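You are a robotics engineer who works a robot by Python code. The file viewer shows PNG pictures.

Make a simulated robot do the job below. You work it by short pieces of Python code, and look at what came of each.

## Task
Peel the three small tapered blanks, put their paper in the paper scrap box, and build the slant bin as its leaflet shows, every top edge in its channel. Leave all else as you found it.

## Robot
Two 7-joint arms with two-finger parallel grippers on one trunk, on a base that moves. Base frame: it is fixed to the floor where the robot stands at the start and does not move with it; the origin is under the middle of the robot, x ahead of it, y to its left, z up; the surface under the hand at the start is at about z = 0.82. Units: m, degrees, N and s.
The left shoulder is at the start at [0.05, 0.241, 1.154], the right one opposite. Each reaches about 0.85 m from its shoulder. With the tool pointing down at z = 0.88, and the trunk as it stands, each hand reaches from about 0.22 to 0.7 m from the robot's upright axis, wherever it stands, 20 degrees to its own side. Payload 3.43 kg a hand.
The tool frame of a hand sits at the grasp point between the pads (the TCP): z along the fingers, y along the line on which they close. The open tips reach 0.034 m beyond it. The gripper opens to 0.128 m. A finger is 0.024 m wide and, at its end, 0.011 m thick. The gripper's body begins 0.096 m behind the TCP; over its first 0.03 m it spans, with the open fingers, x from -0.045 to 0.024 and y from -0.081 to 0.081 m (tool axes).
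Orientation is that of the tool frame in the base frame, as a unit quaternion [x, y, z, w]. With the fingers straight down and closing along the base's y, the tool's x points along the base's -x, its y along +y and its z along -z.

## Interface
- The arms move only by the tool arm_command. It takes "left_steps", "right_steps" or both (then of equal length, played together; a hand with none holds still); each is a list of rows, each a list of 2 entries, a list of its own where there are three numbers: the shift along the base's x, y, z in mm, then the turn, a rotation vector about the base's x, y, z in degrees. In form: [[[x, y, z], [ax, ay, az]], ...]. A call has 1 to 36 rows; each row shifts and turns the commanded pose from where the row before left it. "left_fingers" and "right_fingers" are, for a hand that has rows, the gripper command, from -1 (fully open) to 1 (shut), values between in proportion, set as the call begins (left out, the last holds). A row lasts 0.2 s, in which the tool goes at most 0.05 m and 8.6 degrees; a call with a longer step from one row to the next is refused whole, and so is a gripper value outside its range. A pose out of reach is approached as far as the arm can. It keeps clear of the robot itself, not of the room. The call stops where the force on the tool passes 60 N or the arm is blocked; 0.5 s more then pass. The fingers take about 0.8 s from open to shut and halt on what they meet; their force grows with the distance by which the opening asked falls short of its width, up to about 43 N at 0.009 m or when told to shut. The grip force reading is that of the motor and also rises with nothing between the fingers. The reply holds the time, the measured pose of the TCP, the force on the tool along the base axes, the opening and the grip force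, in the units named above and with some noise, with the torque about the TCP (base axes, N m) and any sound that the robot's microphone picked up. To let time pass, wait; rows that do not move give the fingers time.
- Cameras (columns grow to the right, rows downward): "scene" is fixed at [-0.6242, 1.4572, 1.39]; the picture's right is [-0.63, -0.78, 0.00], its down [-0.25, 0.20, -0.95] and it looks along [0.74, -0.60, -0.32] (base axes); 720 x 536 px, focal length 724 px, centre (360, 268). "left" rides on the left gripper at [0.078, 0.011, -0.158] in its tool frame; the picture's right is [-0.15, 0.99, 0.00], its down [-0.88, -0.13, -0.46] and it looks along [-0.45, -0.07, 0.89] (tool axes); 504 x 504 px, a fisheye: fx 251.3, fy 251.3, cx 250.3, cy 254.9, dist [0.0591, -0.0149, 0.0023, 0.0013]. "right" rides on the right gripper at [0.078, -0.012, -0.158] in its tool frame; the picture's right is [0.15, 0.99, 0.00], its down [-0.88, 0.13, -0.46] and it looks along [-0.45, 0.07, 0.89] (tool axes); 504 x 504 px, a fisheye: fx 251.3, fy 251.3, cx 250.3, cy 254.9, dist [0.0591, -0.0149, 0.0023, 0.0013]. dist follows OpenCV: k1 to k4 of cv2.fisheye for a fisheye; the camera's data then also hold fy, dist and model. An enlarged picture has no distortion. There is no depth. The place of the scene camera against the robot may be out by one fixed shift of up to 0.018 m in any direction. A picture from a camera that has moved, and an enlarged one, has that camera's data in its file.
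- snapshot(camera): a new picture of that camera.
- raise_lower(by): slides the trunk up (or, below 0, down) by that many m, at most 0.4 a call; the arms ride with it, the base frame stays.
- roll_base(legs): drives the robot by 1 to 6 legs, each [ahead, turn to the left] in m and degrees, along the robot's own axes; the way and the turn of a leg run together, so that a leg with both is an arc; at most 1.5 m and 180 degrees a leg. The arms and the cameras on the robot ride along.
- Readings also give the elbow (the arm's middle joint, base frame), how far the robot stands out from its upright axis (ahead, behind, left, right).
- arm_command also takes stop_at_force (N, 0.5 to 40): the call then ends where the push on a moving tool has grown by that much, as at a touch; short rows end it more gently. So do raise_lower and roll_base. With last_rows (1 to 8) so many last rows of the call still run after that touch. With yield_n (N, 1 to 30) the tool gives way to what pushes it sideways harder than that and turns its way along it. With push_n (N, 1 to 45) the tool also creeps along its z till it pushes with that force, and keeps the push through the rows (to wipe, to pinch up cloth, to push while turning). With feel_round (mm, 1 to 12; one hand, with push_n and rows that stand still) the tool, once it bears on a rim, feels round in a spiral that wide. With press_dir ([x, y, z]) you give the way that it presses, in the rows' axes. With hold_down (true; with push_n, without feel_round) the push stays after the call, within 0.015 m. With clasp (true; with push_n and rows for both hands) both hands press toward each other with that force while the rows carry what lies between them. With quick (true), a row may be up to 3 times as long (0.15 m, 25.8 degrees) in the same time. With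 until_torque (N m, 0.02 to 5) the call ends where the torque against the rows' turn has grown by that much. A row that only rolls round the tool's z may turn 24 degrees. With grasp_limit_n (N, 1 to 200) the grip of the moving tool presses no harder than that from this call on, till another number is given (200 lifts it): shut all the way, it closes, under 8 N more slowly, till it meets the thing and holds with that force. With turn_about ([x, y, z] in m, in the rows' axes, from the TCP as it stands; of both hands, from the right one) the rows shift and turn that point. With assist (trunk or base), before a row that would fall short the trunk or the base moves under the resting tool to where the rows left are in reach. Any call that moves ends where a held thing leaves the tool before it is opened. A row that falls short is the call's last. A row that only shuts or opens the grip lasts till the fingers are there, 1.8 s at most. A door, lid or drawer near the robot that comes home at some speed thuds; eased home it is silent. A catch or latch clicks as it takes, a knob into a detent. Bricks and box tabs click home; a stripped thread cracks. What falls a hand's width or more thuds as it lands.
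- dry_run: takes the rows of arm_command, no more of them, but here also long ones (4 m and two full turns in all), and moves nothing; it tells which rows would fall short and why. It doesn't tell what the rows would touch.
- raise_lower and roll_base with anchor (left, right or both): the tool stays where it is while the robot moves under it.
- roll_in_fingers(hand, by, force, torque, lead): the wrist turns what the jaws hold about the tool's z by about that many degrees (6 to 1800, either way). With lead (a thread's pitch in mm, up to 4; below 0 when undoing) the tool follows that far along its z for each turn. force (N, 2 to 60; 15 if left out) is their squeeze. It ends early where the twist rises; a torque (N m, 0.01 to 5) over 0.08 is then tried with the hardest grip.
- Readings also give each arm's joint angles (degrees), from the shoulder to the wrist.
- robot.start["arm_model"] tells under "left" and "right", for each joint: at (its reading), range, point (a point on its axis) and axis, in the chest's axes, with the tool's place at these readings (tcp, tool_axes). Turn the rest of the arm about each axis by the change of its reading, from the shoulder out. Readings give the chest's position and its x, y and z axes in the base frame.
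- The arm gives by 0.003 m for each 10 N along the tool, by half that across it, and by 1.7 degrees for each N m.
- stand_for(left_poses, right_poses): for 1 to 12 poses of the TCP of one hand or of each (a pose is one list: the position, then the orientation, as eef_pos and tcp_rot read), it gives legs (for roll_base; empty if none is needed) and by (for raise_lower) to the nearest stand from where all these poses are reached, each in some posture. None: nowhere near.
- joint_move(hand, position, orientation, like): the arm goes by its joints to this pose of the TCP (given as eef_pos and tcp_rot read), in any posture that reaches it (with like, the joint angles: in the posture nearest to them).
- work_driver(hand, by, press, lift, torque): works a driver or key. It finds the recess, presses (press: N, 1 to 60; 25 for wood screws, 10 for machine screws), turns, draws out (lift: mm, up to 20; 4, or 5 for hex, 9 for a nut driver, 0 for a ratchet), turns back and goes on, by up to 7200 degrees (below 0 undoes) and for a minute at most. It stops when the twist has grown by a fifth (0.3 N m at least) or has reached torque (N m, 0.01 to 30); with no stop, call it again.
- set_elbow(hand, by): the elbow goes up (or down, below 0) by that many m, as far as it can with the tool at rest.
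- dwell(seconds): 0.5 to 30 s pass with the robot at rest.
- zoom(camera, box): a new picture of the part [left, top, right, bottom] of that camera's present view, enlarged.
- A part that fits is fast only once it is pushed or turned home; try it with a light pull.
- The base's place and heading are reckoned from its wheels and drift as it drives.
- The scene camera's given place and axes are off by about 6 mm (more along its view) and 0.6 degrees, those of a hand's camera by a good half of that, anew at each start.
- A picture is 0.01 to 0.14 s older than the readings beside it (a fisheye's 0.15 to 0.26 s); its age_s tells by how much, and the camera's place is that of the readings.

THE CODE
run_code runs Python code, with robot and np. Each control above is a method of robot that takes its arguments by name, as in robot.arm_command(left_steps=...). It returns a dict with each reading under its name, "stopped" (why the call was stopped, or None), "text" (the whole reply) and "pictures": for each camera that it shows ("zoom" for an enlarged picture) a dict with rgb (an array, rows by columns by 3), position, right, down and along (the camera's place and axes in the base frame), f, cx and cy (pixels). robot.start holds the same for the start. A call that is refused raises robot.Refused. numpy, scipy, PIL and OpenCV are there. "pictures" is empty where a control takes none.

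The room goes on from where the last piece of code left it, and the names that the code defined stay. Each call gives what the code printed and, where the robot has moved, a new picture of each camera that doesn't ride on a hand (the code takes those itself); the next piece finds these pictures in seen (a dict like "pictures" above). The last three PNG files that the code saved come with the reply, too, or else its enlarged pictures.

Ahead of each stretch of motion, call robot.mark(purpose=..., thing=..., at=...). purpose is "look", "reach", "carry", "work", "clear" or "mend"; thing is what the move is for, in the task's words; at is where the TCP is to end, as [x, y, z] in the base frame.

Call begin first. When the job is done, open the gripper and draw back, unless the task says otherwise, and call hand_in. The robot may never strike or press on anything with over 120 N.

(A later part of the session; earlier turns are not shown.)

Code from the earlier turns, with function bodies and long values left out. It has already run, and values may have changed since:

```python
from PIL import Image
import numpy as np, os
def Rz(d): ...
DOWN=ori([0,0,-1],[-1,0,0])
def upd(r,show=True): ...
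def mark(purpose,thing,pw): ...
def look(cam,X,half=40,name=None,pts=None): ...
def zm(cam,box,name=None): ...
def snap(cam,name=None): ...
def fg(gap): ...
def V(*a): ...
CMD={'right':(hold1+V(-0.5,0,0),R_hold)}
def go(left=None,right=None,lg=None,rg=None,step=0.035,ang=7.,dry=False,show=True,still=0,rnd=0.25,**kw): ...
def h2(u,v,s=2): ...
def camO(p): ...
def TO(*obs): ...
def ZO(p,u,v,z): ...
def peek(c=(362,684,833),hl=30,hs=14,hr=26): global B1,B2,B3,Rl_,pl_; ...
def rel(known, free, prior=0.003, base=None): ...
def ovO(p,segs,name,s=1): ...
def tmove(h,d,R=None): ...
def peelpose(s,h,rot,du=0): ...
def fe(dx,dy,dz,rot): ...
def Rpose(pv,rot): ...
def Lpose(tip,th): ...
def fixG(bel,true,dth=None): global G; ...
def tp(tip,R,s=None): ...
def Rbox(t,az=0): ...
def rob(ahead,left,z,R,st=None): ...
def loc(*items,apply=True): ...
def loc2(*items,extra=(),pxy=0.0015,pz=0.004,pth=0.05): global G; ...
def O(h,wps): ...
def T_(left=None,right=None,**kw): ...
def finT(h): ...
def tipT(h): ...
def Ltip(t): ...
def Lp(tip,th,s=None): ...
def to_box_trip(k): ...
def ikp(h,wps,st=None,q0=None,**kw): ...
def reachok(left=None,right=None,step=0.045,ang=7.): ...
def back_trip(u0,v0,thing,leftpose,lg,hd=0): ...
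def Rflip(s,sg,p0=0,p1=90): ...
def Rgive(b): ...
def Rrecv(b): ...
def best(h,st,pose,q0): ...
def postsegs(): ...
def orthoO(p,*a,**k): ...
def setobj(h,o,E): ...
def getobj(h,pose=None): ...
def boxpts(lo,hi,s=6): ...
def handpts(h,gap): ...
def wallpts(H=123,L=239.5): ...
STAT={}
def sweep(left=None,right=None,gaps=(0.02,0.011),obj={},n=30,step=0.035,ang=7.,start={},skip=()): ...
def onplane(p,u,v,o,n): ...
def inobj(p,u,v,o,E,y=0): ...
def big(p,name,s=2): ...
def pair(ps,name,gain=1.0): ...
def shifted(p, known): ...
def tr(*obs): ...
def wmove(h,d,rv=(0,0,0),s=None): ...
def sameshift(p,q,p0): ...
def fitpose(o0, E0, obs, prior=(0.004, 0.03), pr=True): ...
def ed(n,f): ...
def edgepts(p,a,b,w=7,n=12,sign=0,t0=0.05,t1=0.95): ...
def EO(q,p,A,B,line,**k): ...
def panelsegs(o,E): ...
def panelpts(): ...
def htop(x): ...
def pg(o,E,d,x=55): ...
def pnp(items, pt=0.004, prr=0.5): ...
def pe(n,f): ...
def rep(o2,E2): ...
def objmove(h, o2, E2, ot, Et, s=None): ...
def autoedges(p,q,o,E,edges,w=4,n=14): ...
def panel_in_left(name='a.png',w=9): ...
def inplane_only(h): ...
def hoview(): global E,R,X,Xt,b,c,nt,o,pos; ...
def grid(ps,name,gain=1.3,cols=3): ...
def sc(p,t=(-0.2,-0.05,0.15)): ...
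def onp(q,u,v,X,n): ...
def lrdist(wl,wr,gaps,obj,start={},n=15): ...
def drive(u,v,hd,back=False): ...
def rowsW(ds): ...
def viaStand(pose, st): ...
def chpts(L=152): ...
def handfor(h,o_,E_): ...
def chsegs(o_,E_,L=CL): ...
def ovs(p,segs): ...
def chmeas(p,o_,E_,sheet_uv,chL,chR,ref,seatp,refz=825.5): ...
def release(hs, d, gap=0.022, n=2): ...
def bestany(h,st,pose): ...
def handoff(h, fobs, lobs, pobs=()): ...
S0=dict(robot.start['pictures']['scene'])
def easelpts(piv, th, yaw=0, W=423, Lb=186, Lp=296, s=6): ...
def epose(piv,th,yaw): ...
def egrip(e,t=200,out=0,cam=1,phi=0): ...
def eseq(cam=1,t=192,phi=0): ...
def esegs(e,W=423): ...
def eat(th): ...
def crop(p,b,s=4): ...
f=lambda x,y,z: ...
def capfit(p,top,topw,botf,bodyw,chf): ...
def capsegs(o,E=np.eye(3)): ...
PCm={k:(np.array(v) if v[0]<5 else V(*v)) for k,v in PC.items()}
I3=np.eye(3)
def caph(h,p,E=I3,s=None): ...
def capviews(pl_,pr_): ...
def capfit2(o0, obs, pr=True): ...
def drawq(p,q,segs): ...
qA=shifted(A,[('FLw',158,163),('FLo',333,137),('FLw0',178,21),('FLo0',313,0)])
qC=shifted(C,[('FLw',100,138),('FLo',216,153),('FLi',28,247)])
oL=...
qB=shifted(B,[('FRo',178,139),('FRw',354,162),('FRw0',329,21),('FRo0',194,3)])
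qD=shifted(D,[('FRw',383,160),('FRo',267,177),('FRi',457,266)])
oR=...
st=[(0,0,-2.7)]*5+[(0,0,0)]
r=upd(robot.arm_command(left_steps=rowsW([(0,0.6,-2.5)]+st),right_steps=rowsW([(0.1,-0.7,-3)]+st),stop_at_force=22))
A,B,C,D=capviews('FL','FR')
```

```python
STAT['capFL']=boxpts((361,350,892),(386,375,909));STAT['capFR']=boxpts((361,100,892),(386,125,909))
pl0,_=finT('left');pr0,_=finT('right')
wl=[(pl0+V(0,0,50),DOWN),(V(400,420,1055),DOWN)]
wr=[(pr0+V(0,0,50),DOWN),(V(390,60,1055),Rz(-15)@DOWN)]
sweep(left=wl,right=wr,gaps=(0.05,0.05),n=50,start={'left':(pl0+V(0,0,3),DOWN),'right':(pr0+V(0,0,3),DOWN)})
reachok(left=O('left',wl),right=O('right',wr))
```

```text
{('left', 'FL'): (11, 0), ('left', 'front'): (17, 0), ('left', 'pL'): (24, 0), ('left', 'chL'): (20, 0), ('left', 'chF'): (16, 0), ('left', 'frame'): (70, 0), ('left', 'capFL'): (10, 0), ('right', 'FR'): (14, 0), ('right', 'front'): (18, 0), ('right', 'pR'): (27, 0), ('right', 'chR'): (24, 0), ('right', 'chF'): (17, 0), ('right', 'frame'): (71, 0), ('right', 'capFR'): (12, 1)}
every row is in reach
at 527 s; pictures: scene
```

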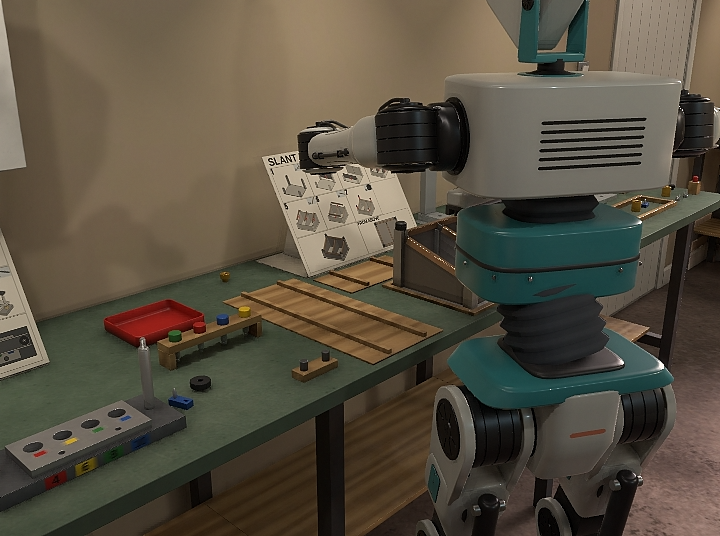

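```python
mark('clear','front caps and the finished bin',wl[-1][0])
release(['left','right'],(0,0,5),gap=0.05,n=2);CMD.clear()
T_(left=wl,right=wr,still=2)
cs=[PCm[k]+V(0,0,10) for k in PCm]+[V(360,238,822)]
A=look('left',cs,half=60);B=look('right',cs,half=60)
big(A,'a.png',2);big(B,'b.png',2)
zS=zm('scene',[375,205,505,320]);big(zS,'c.png',2)
```

```text
t 529.1 stopped: None
  * left_mean force [-0.15, 0.48, 0.2]
  * right_mean force [0.04, -0.39, 0.19]
  * left joints allow a turn about the tool's z of [300.0, -40.0]
  * right joints allow a turn about the tool's z of [310.0, -20.0]
  left W [ 398.353   423.1872 1053.8   ] z [ 0.006 -0.001 -1.   ] F [-0.2016 -0.4684 -1.1   ] gap 0.0505 gf 0.1 q [94.4, 27.7, -77.5, 128.8, 102.1, -99.1, 133.6] elb [0.59 0.65 1.24]
  right W [ 391.8654   62.0708 1056.6   ] z [-0.004  0.001 -1.   ] F [ 0.0682  0.8033 -0.3   ] gap 0.0497 gf 0.1 q [92.5, 47.2, -79.1, 98.8, -86.1, 102.5, -144.4] elb [ 0.11 -0.02  1.23]
   left fin [ 399.2  422.  1054.4] err [-0.7 -0.6  0.1] [ 0.1  -0.31 -0.3 ]
   right fin [ 390.9   61.8 1055.5] err [1.1 1.4 1.1] [0.07 0.22 0.03]
at 529 s; pictures: scene, a.png, b.png, c.png
```

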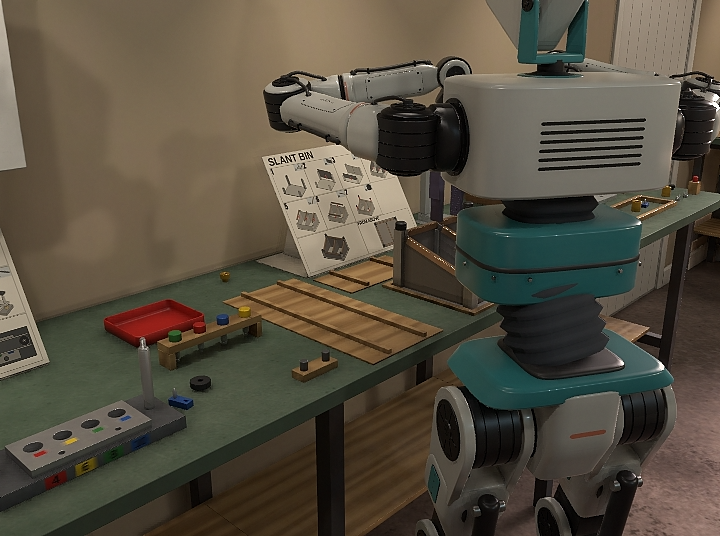

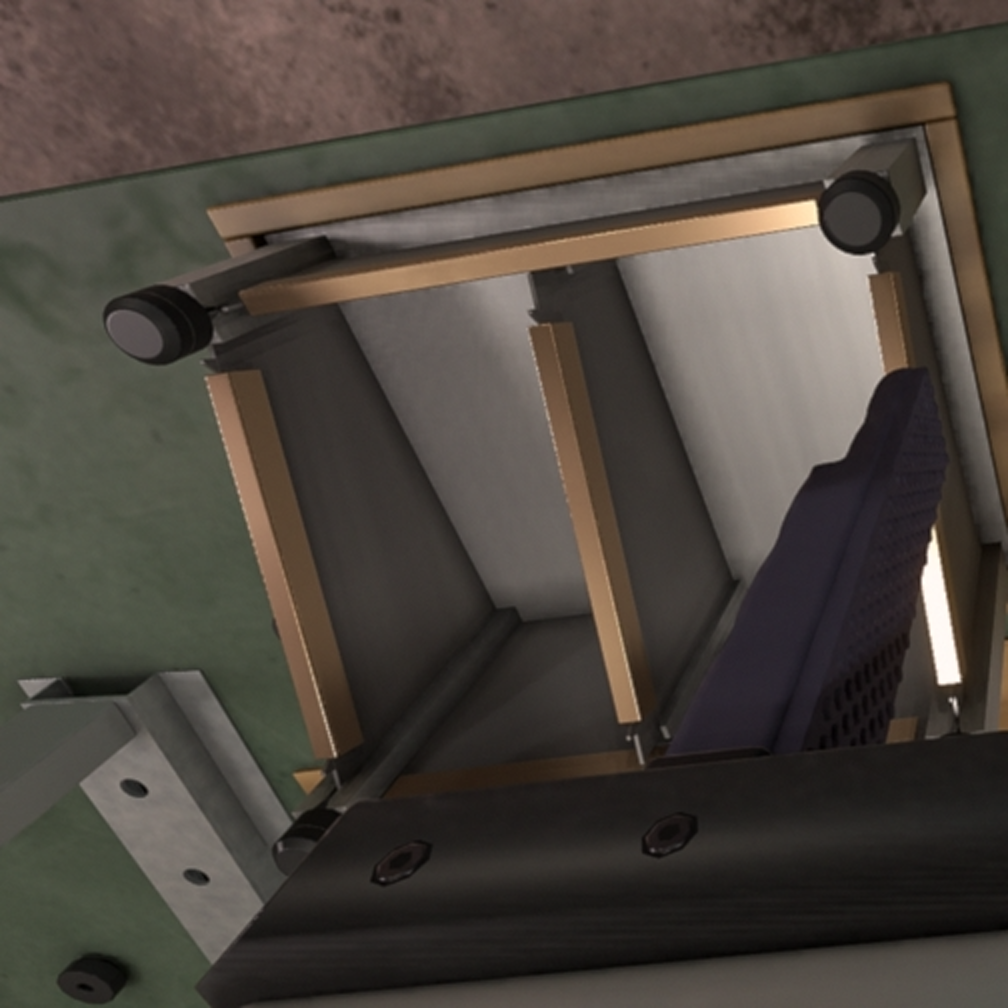

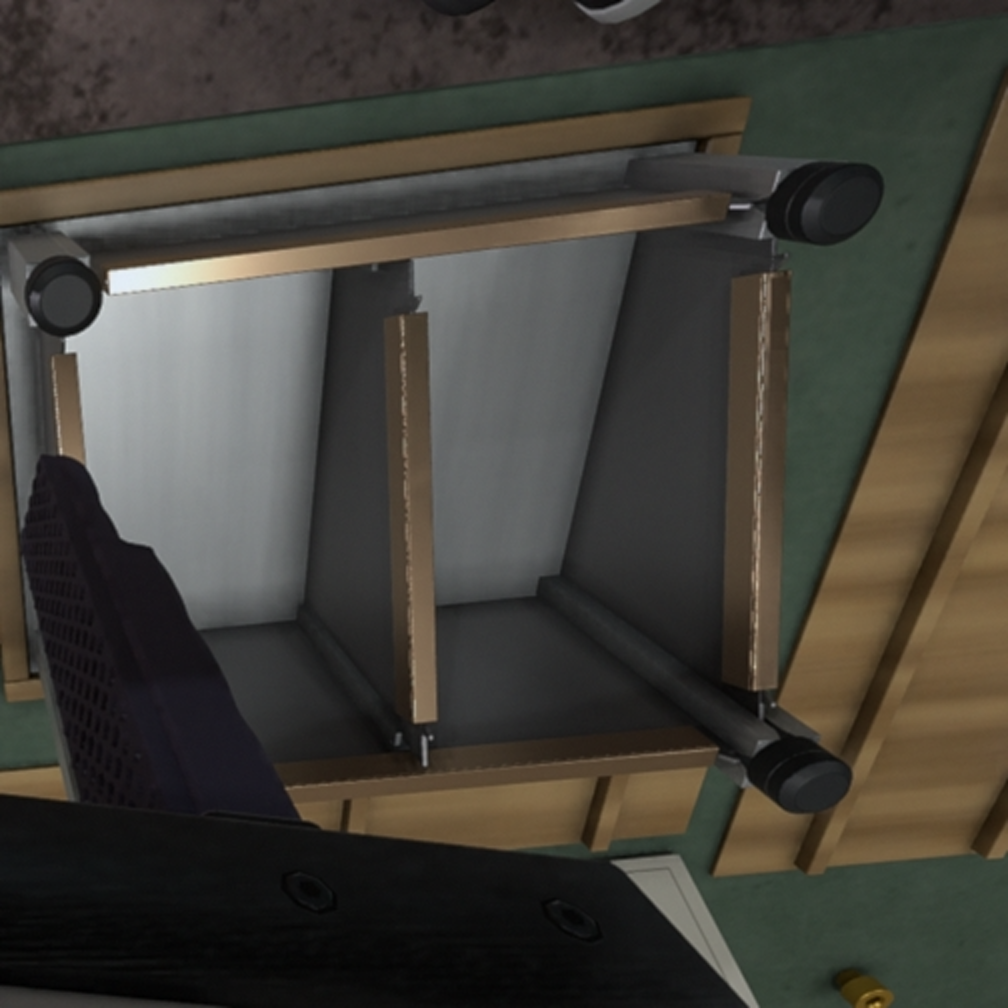

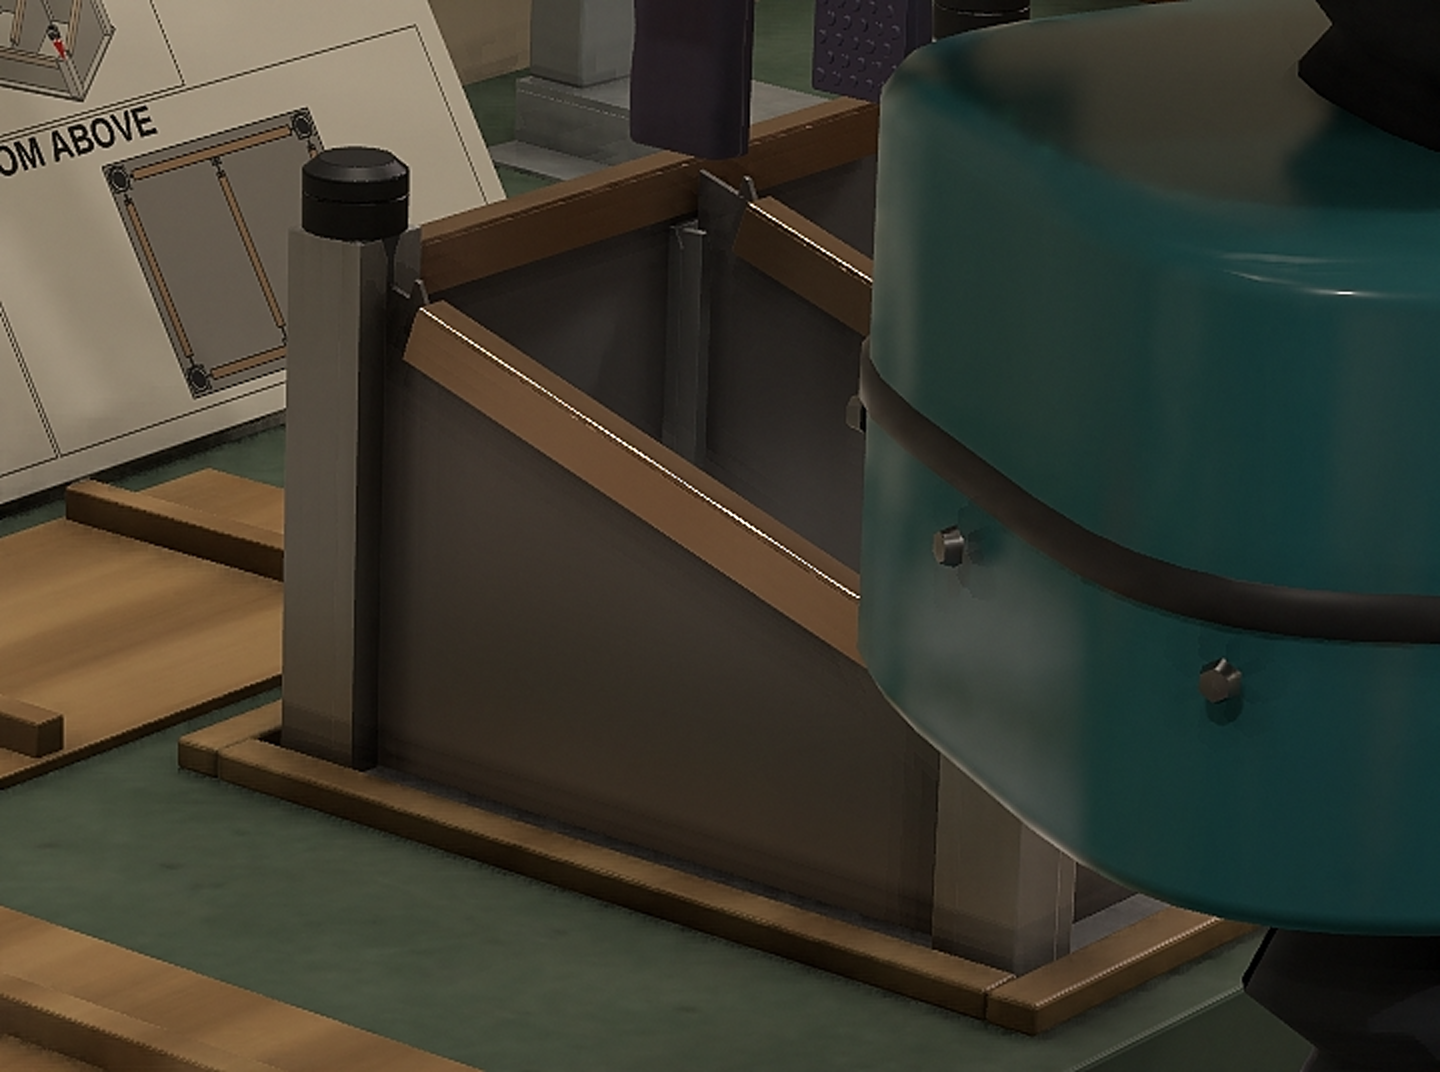

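```python
print('FL top',TO((A,*h2(854,217)),(B,*h2(839,201))))
print('FR top',TO((A,*h2(133,333)),(B,*h2(61,301))))
s1=snap('scene')
b=[0,130,720,536]
Image.fromarray(np.concatenate([crop(S0,b,2),crop(s1,b,2)],0)).resize((1200,1353)).save('a.png')
pair([snap('left'),snap('right')],'b.png',1.2)
Z=[look('left',[PCm['FR']+V(0,0,5)],half=16),look('right',[PCm['FL']+V(0,0,5)],half=16),look('left',[PCm['BR']+V(0,0,5)],half=16)]
pair(Z,'c.png',1.5)
print(STAT['box'].min(0),STAT['box'].max(0))
```

```text
FL top (array([374.7187, 358.3092, 906.1739]), array([1.0763, 1.0763]))
FR top (array([376.1789, 109.6196, 911.3617]), array([0.7527, 0.7527]))
[ 0.735 -0.628  0.819] [ 0.935 -0.405  0.949]
at 529 s; pictures: a.png, b.png, c.png
```

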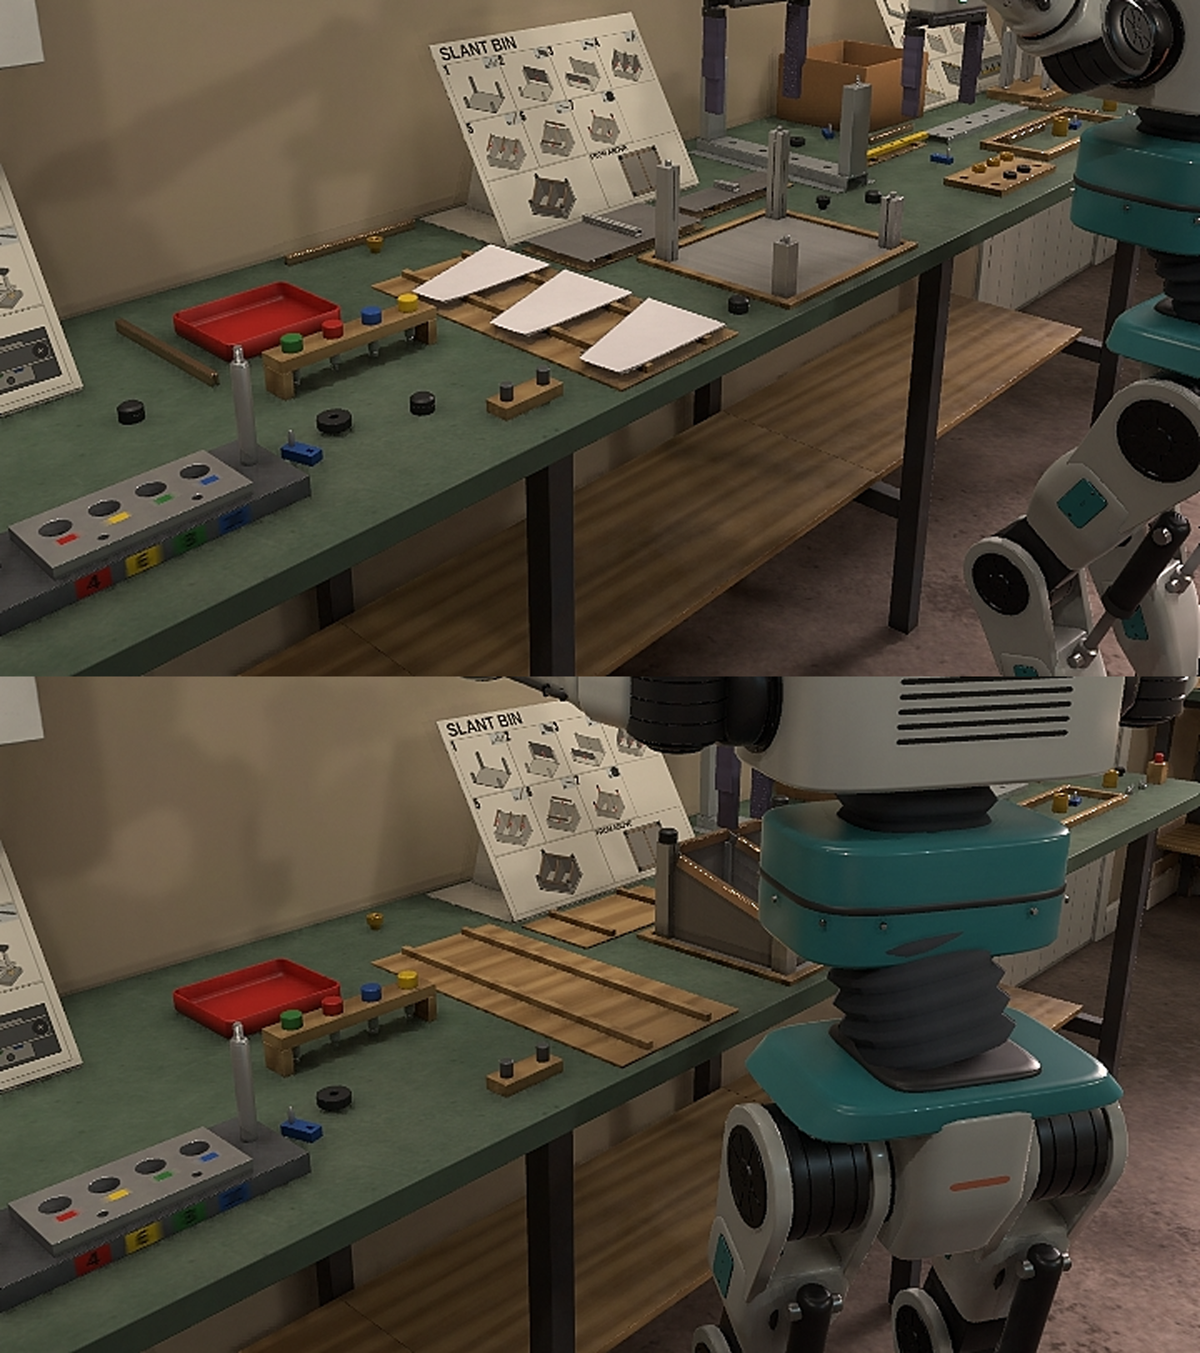

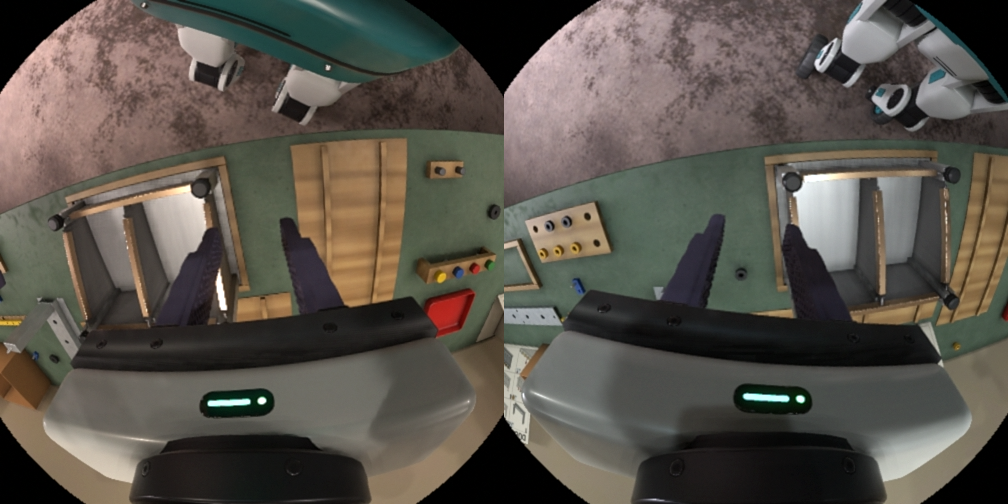

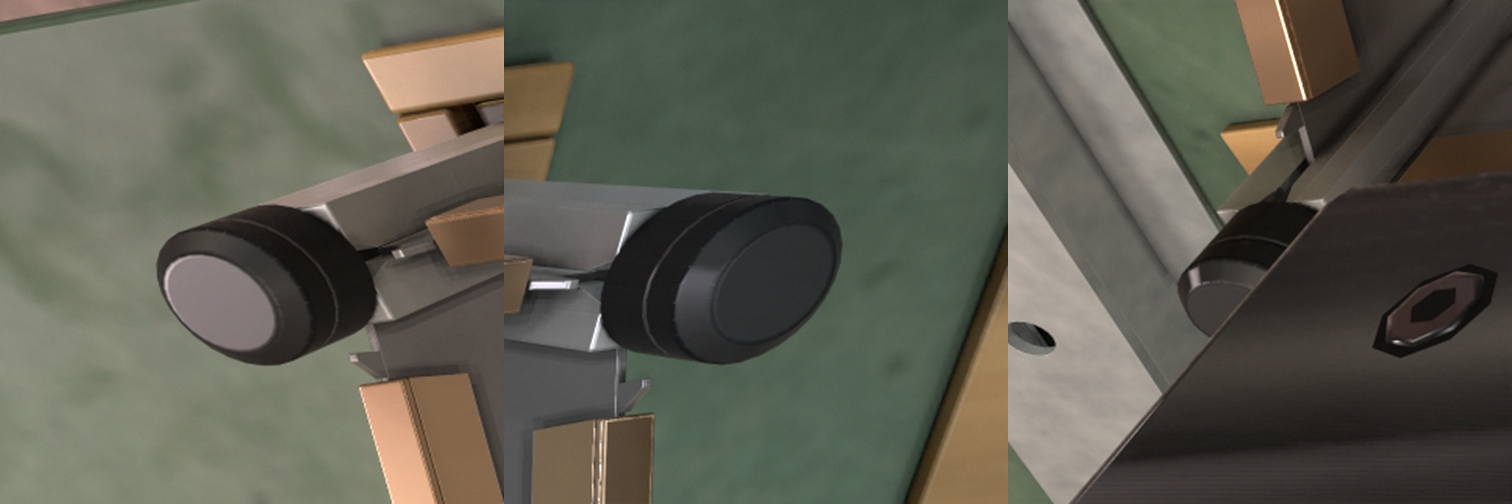

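Request:
hand_in()

```text
Handed in.
```

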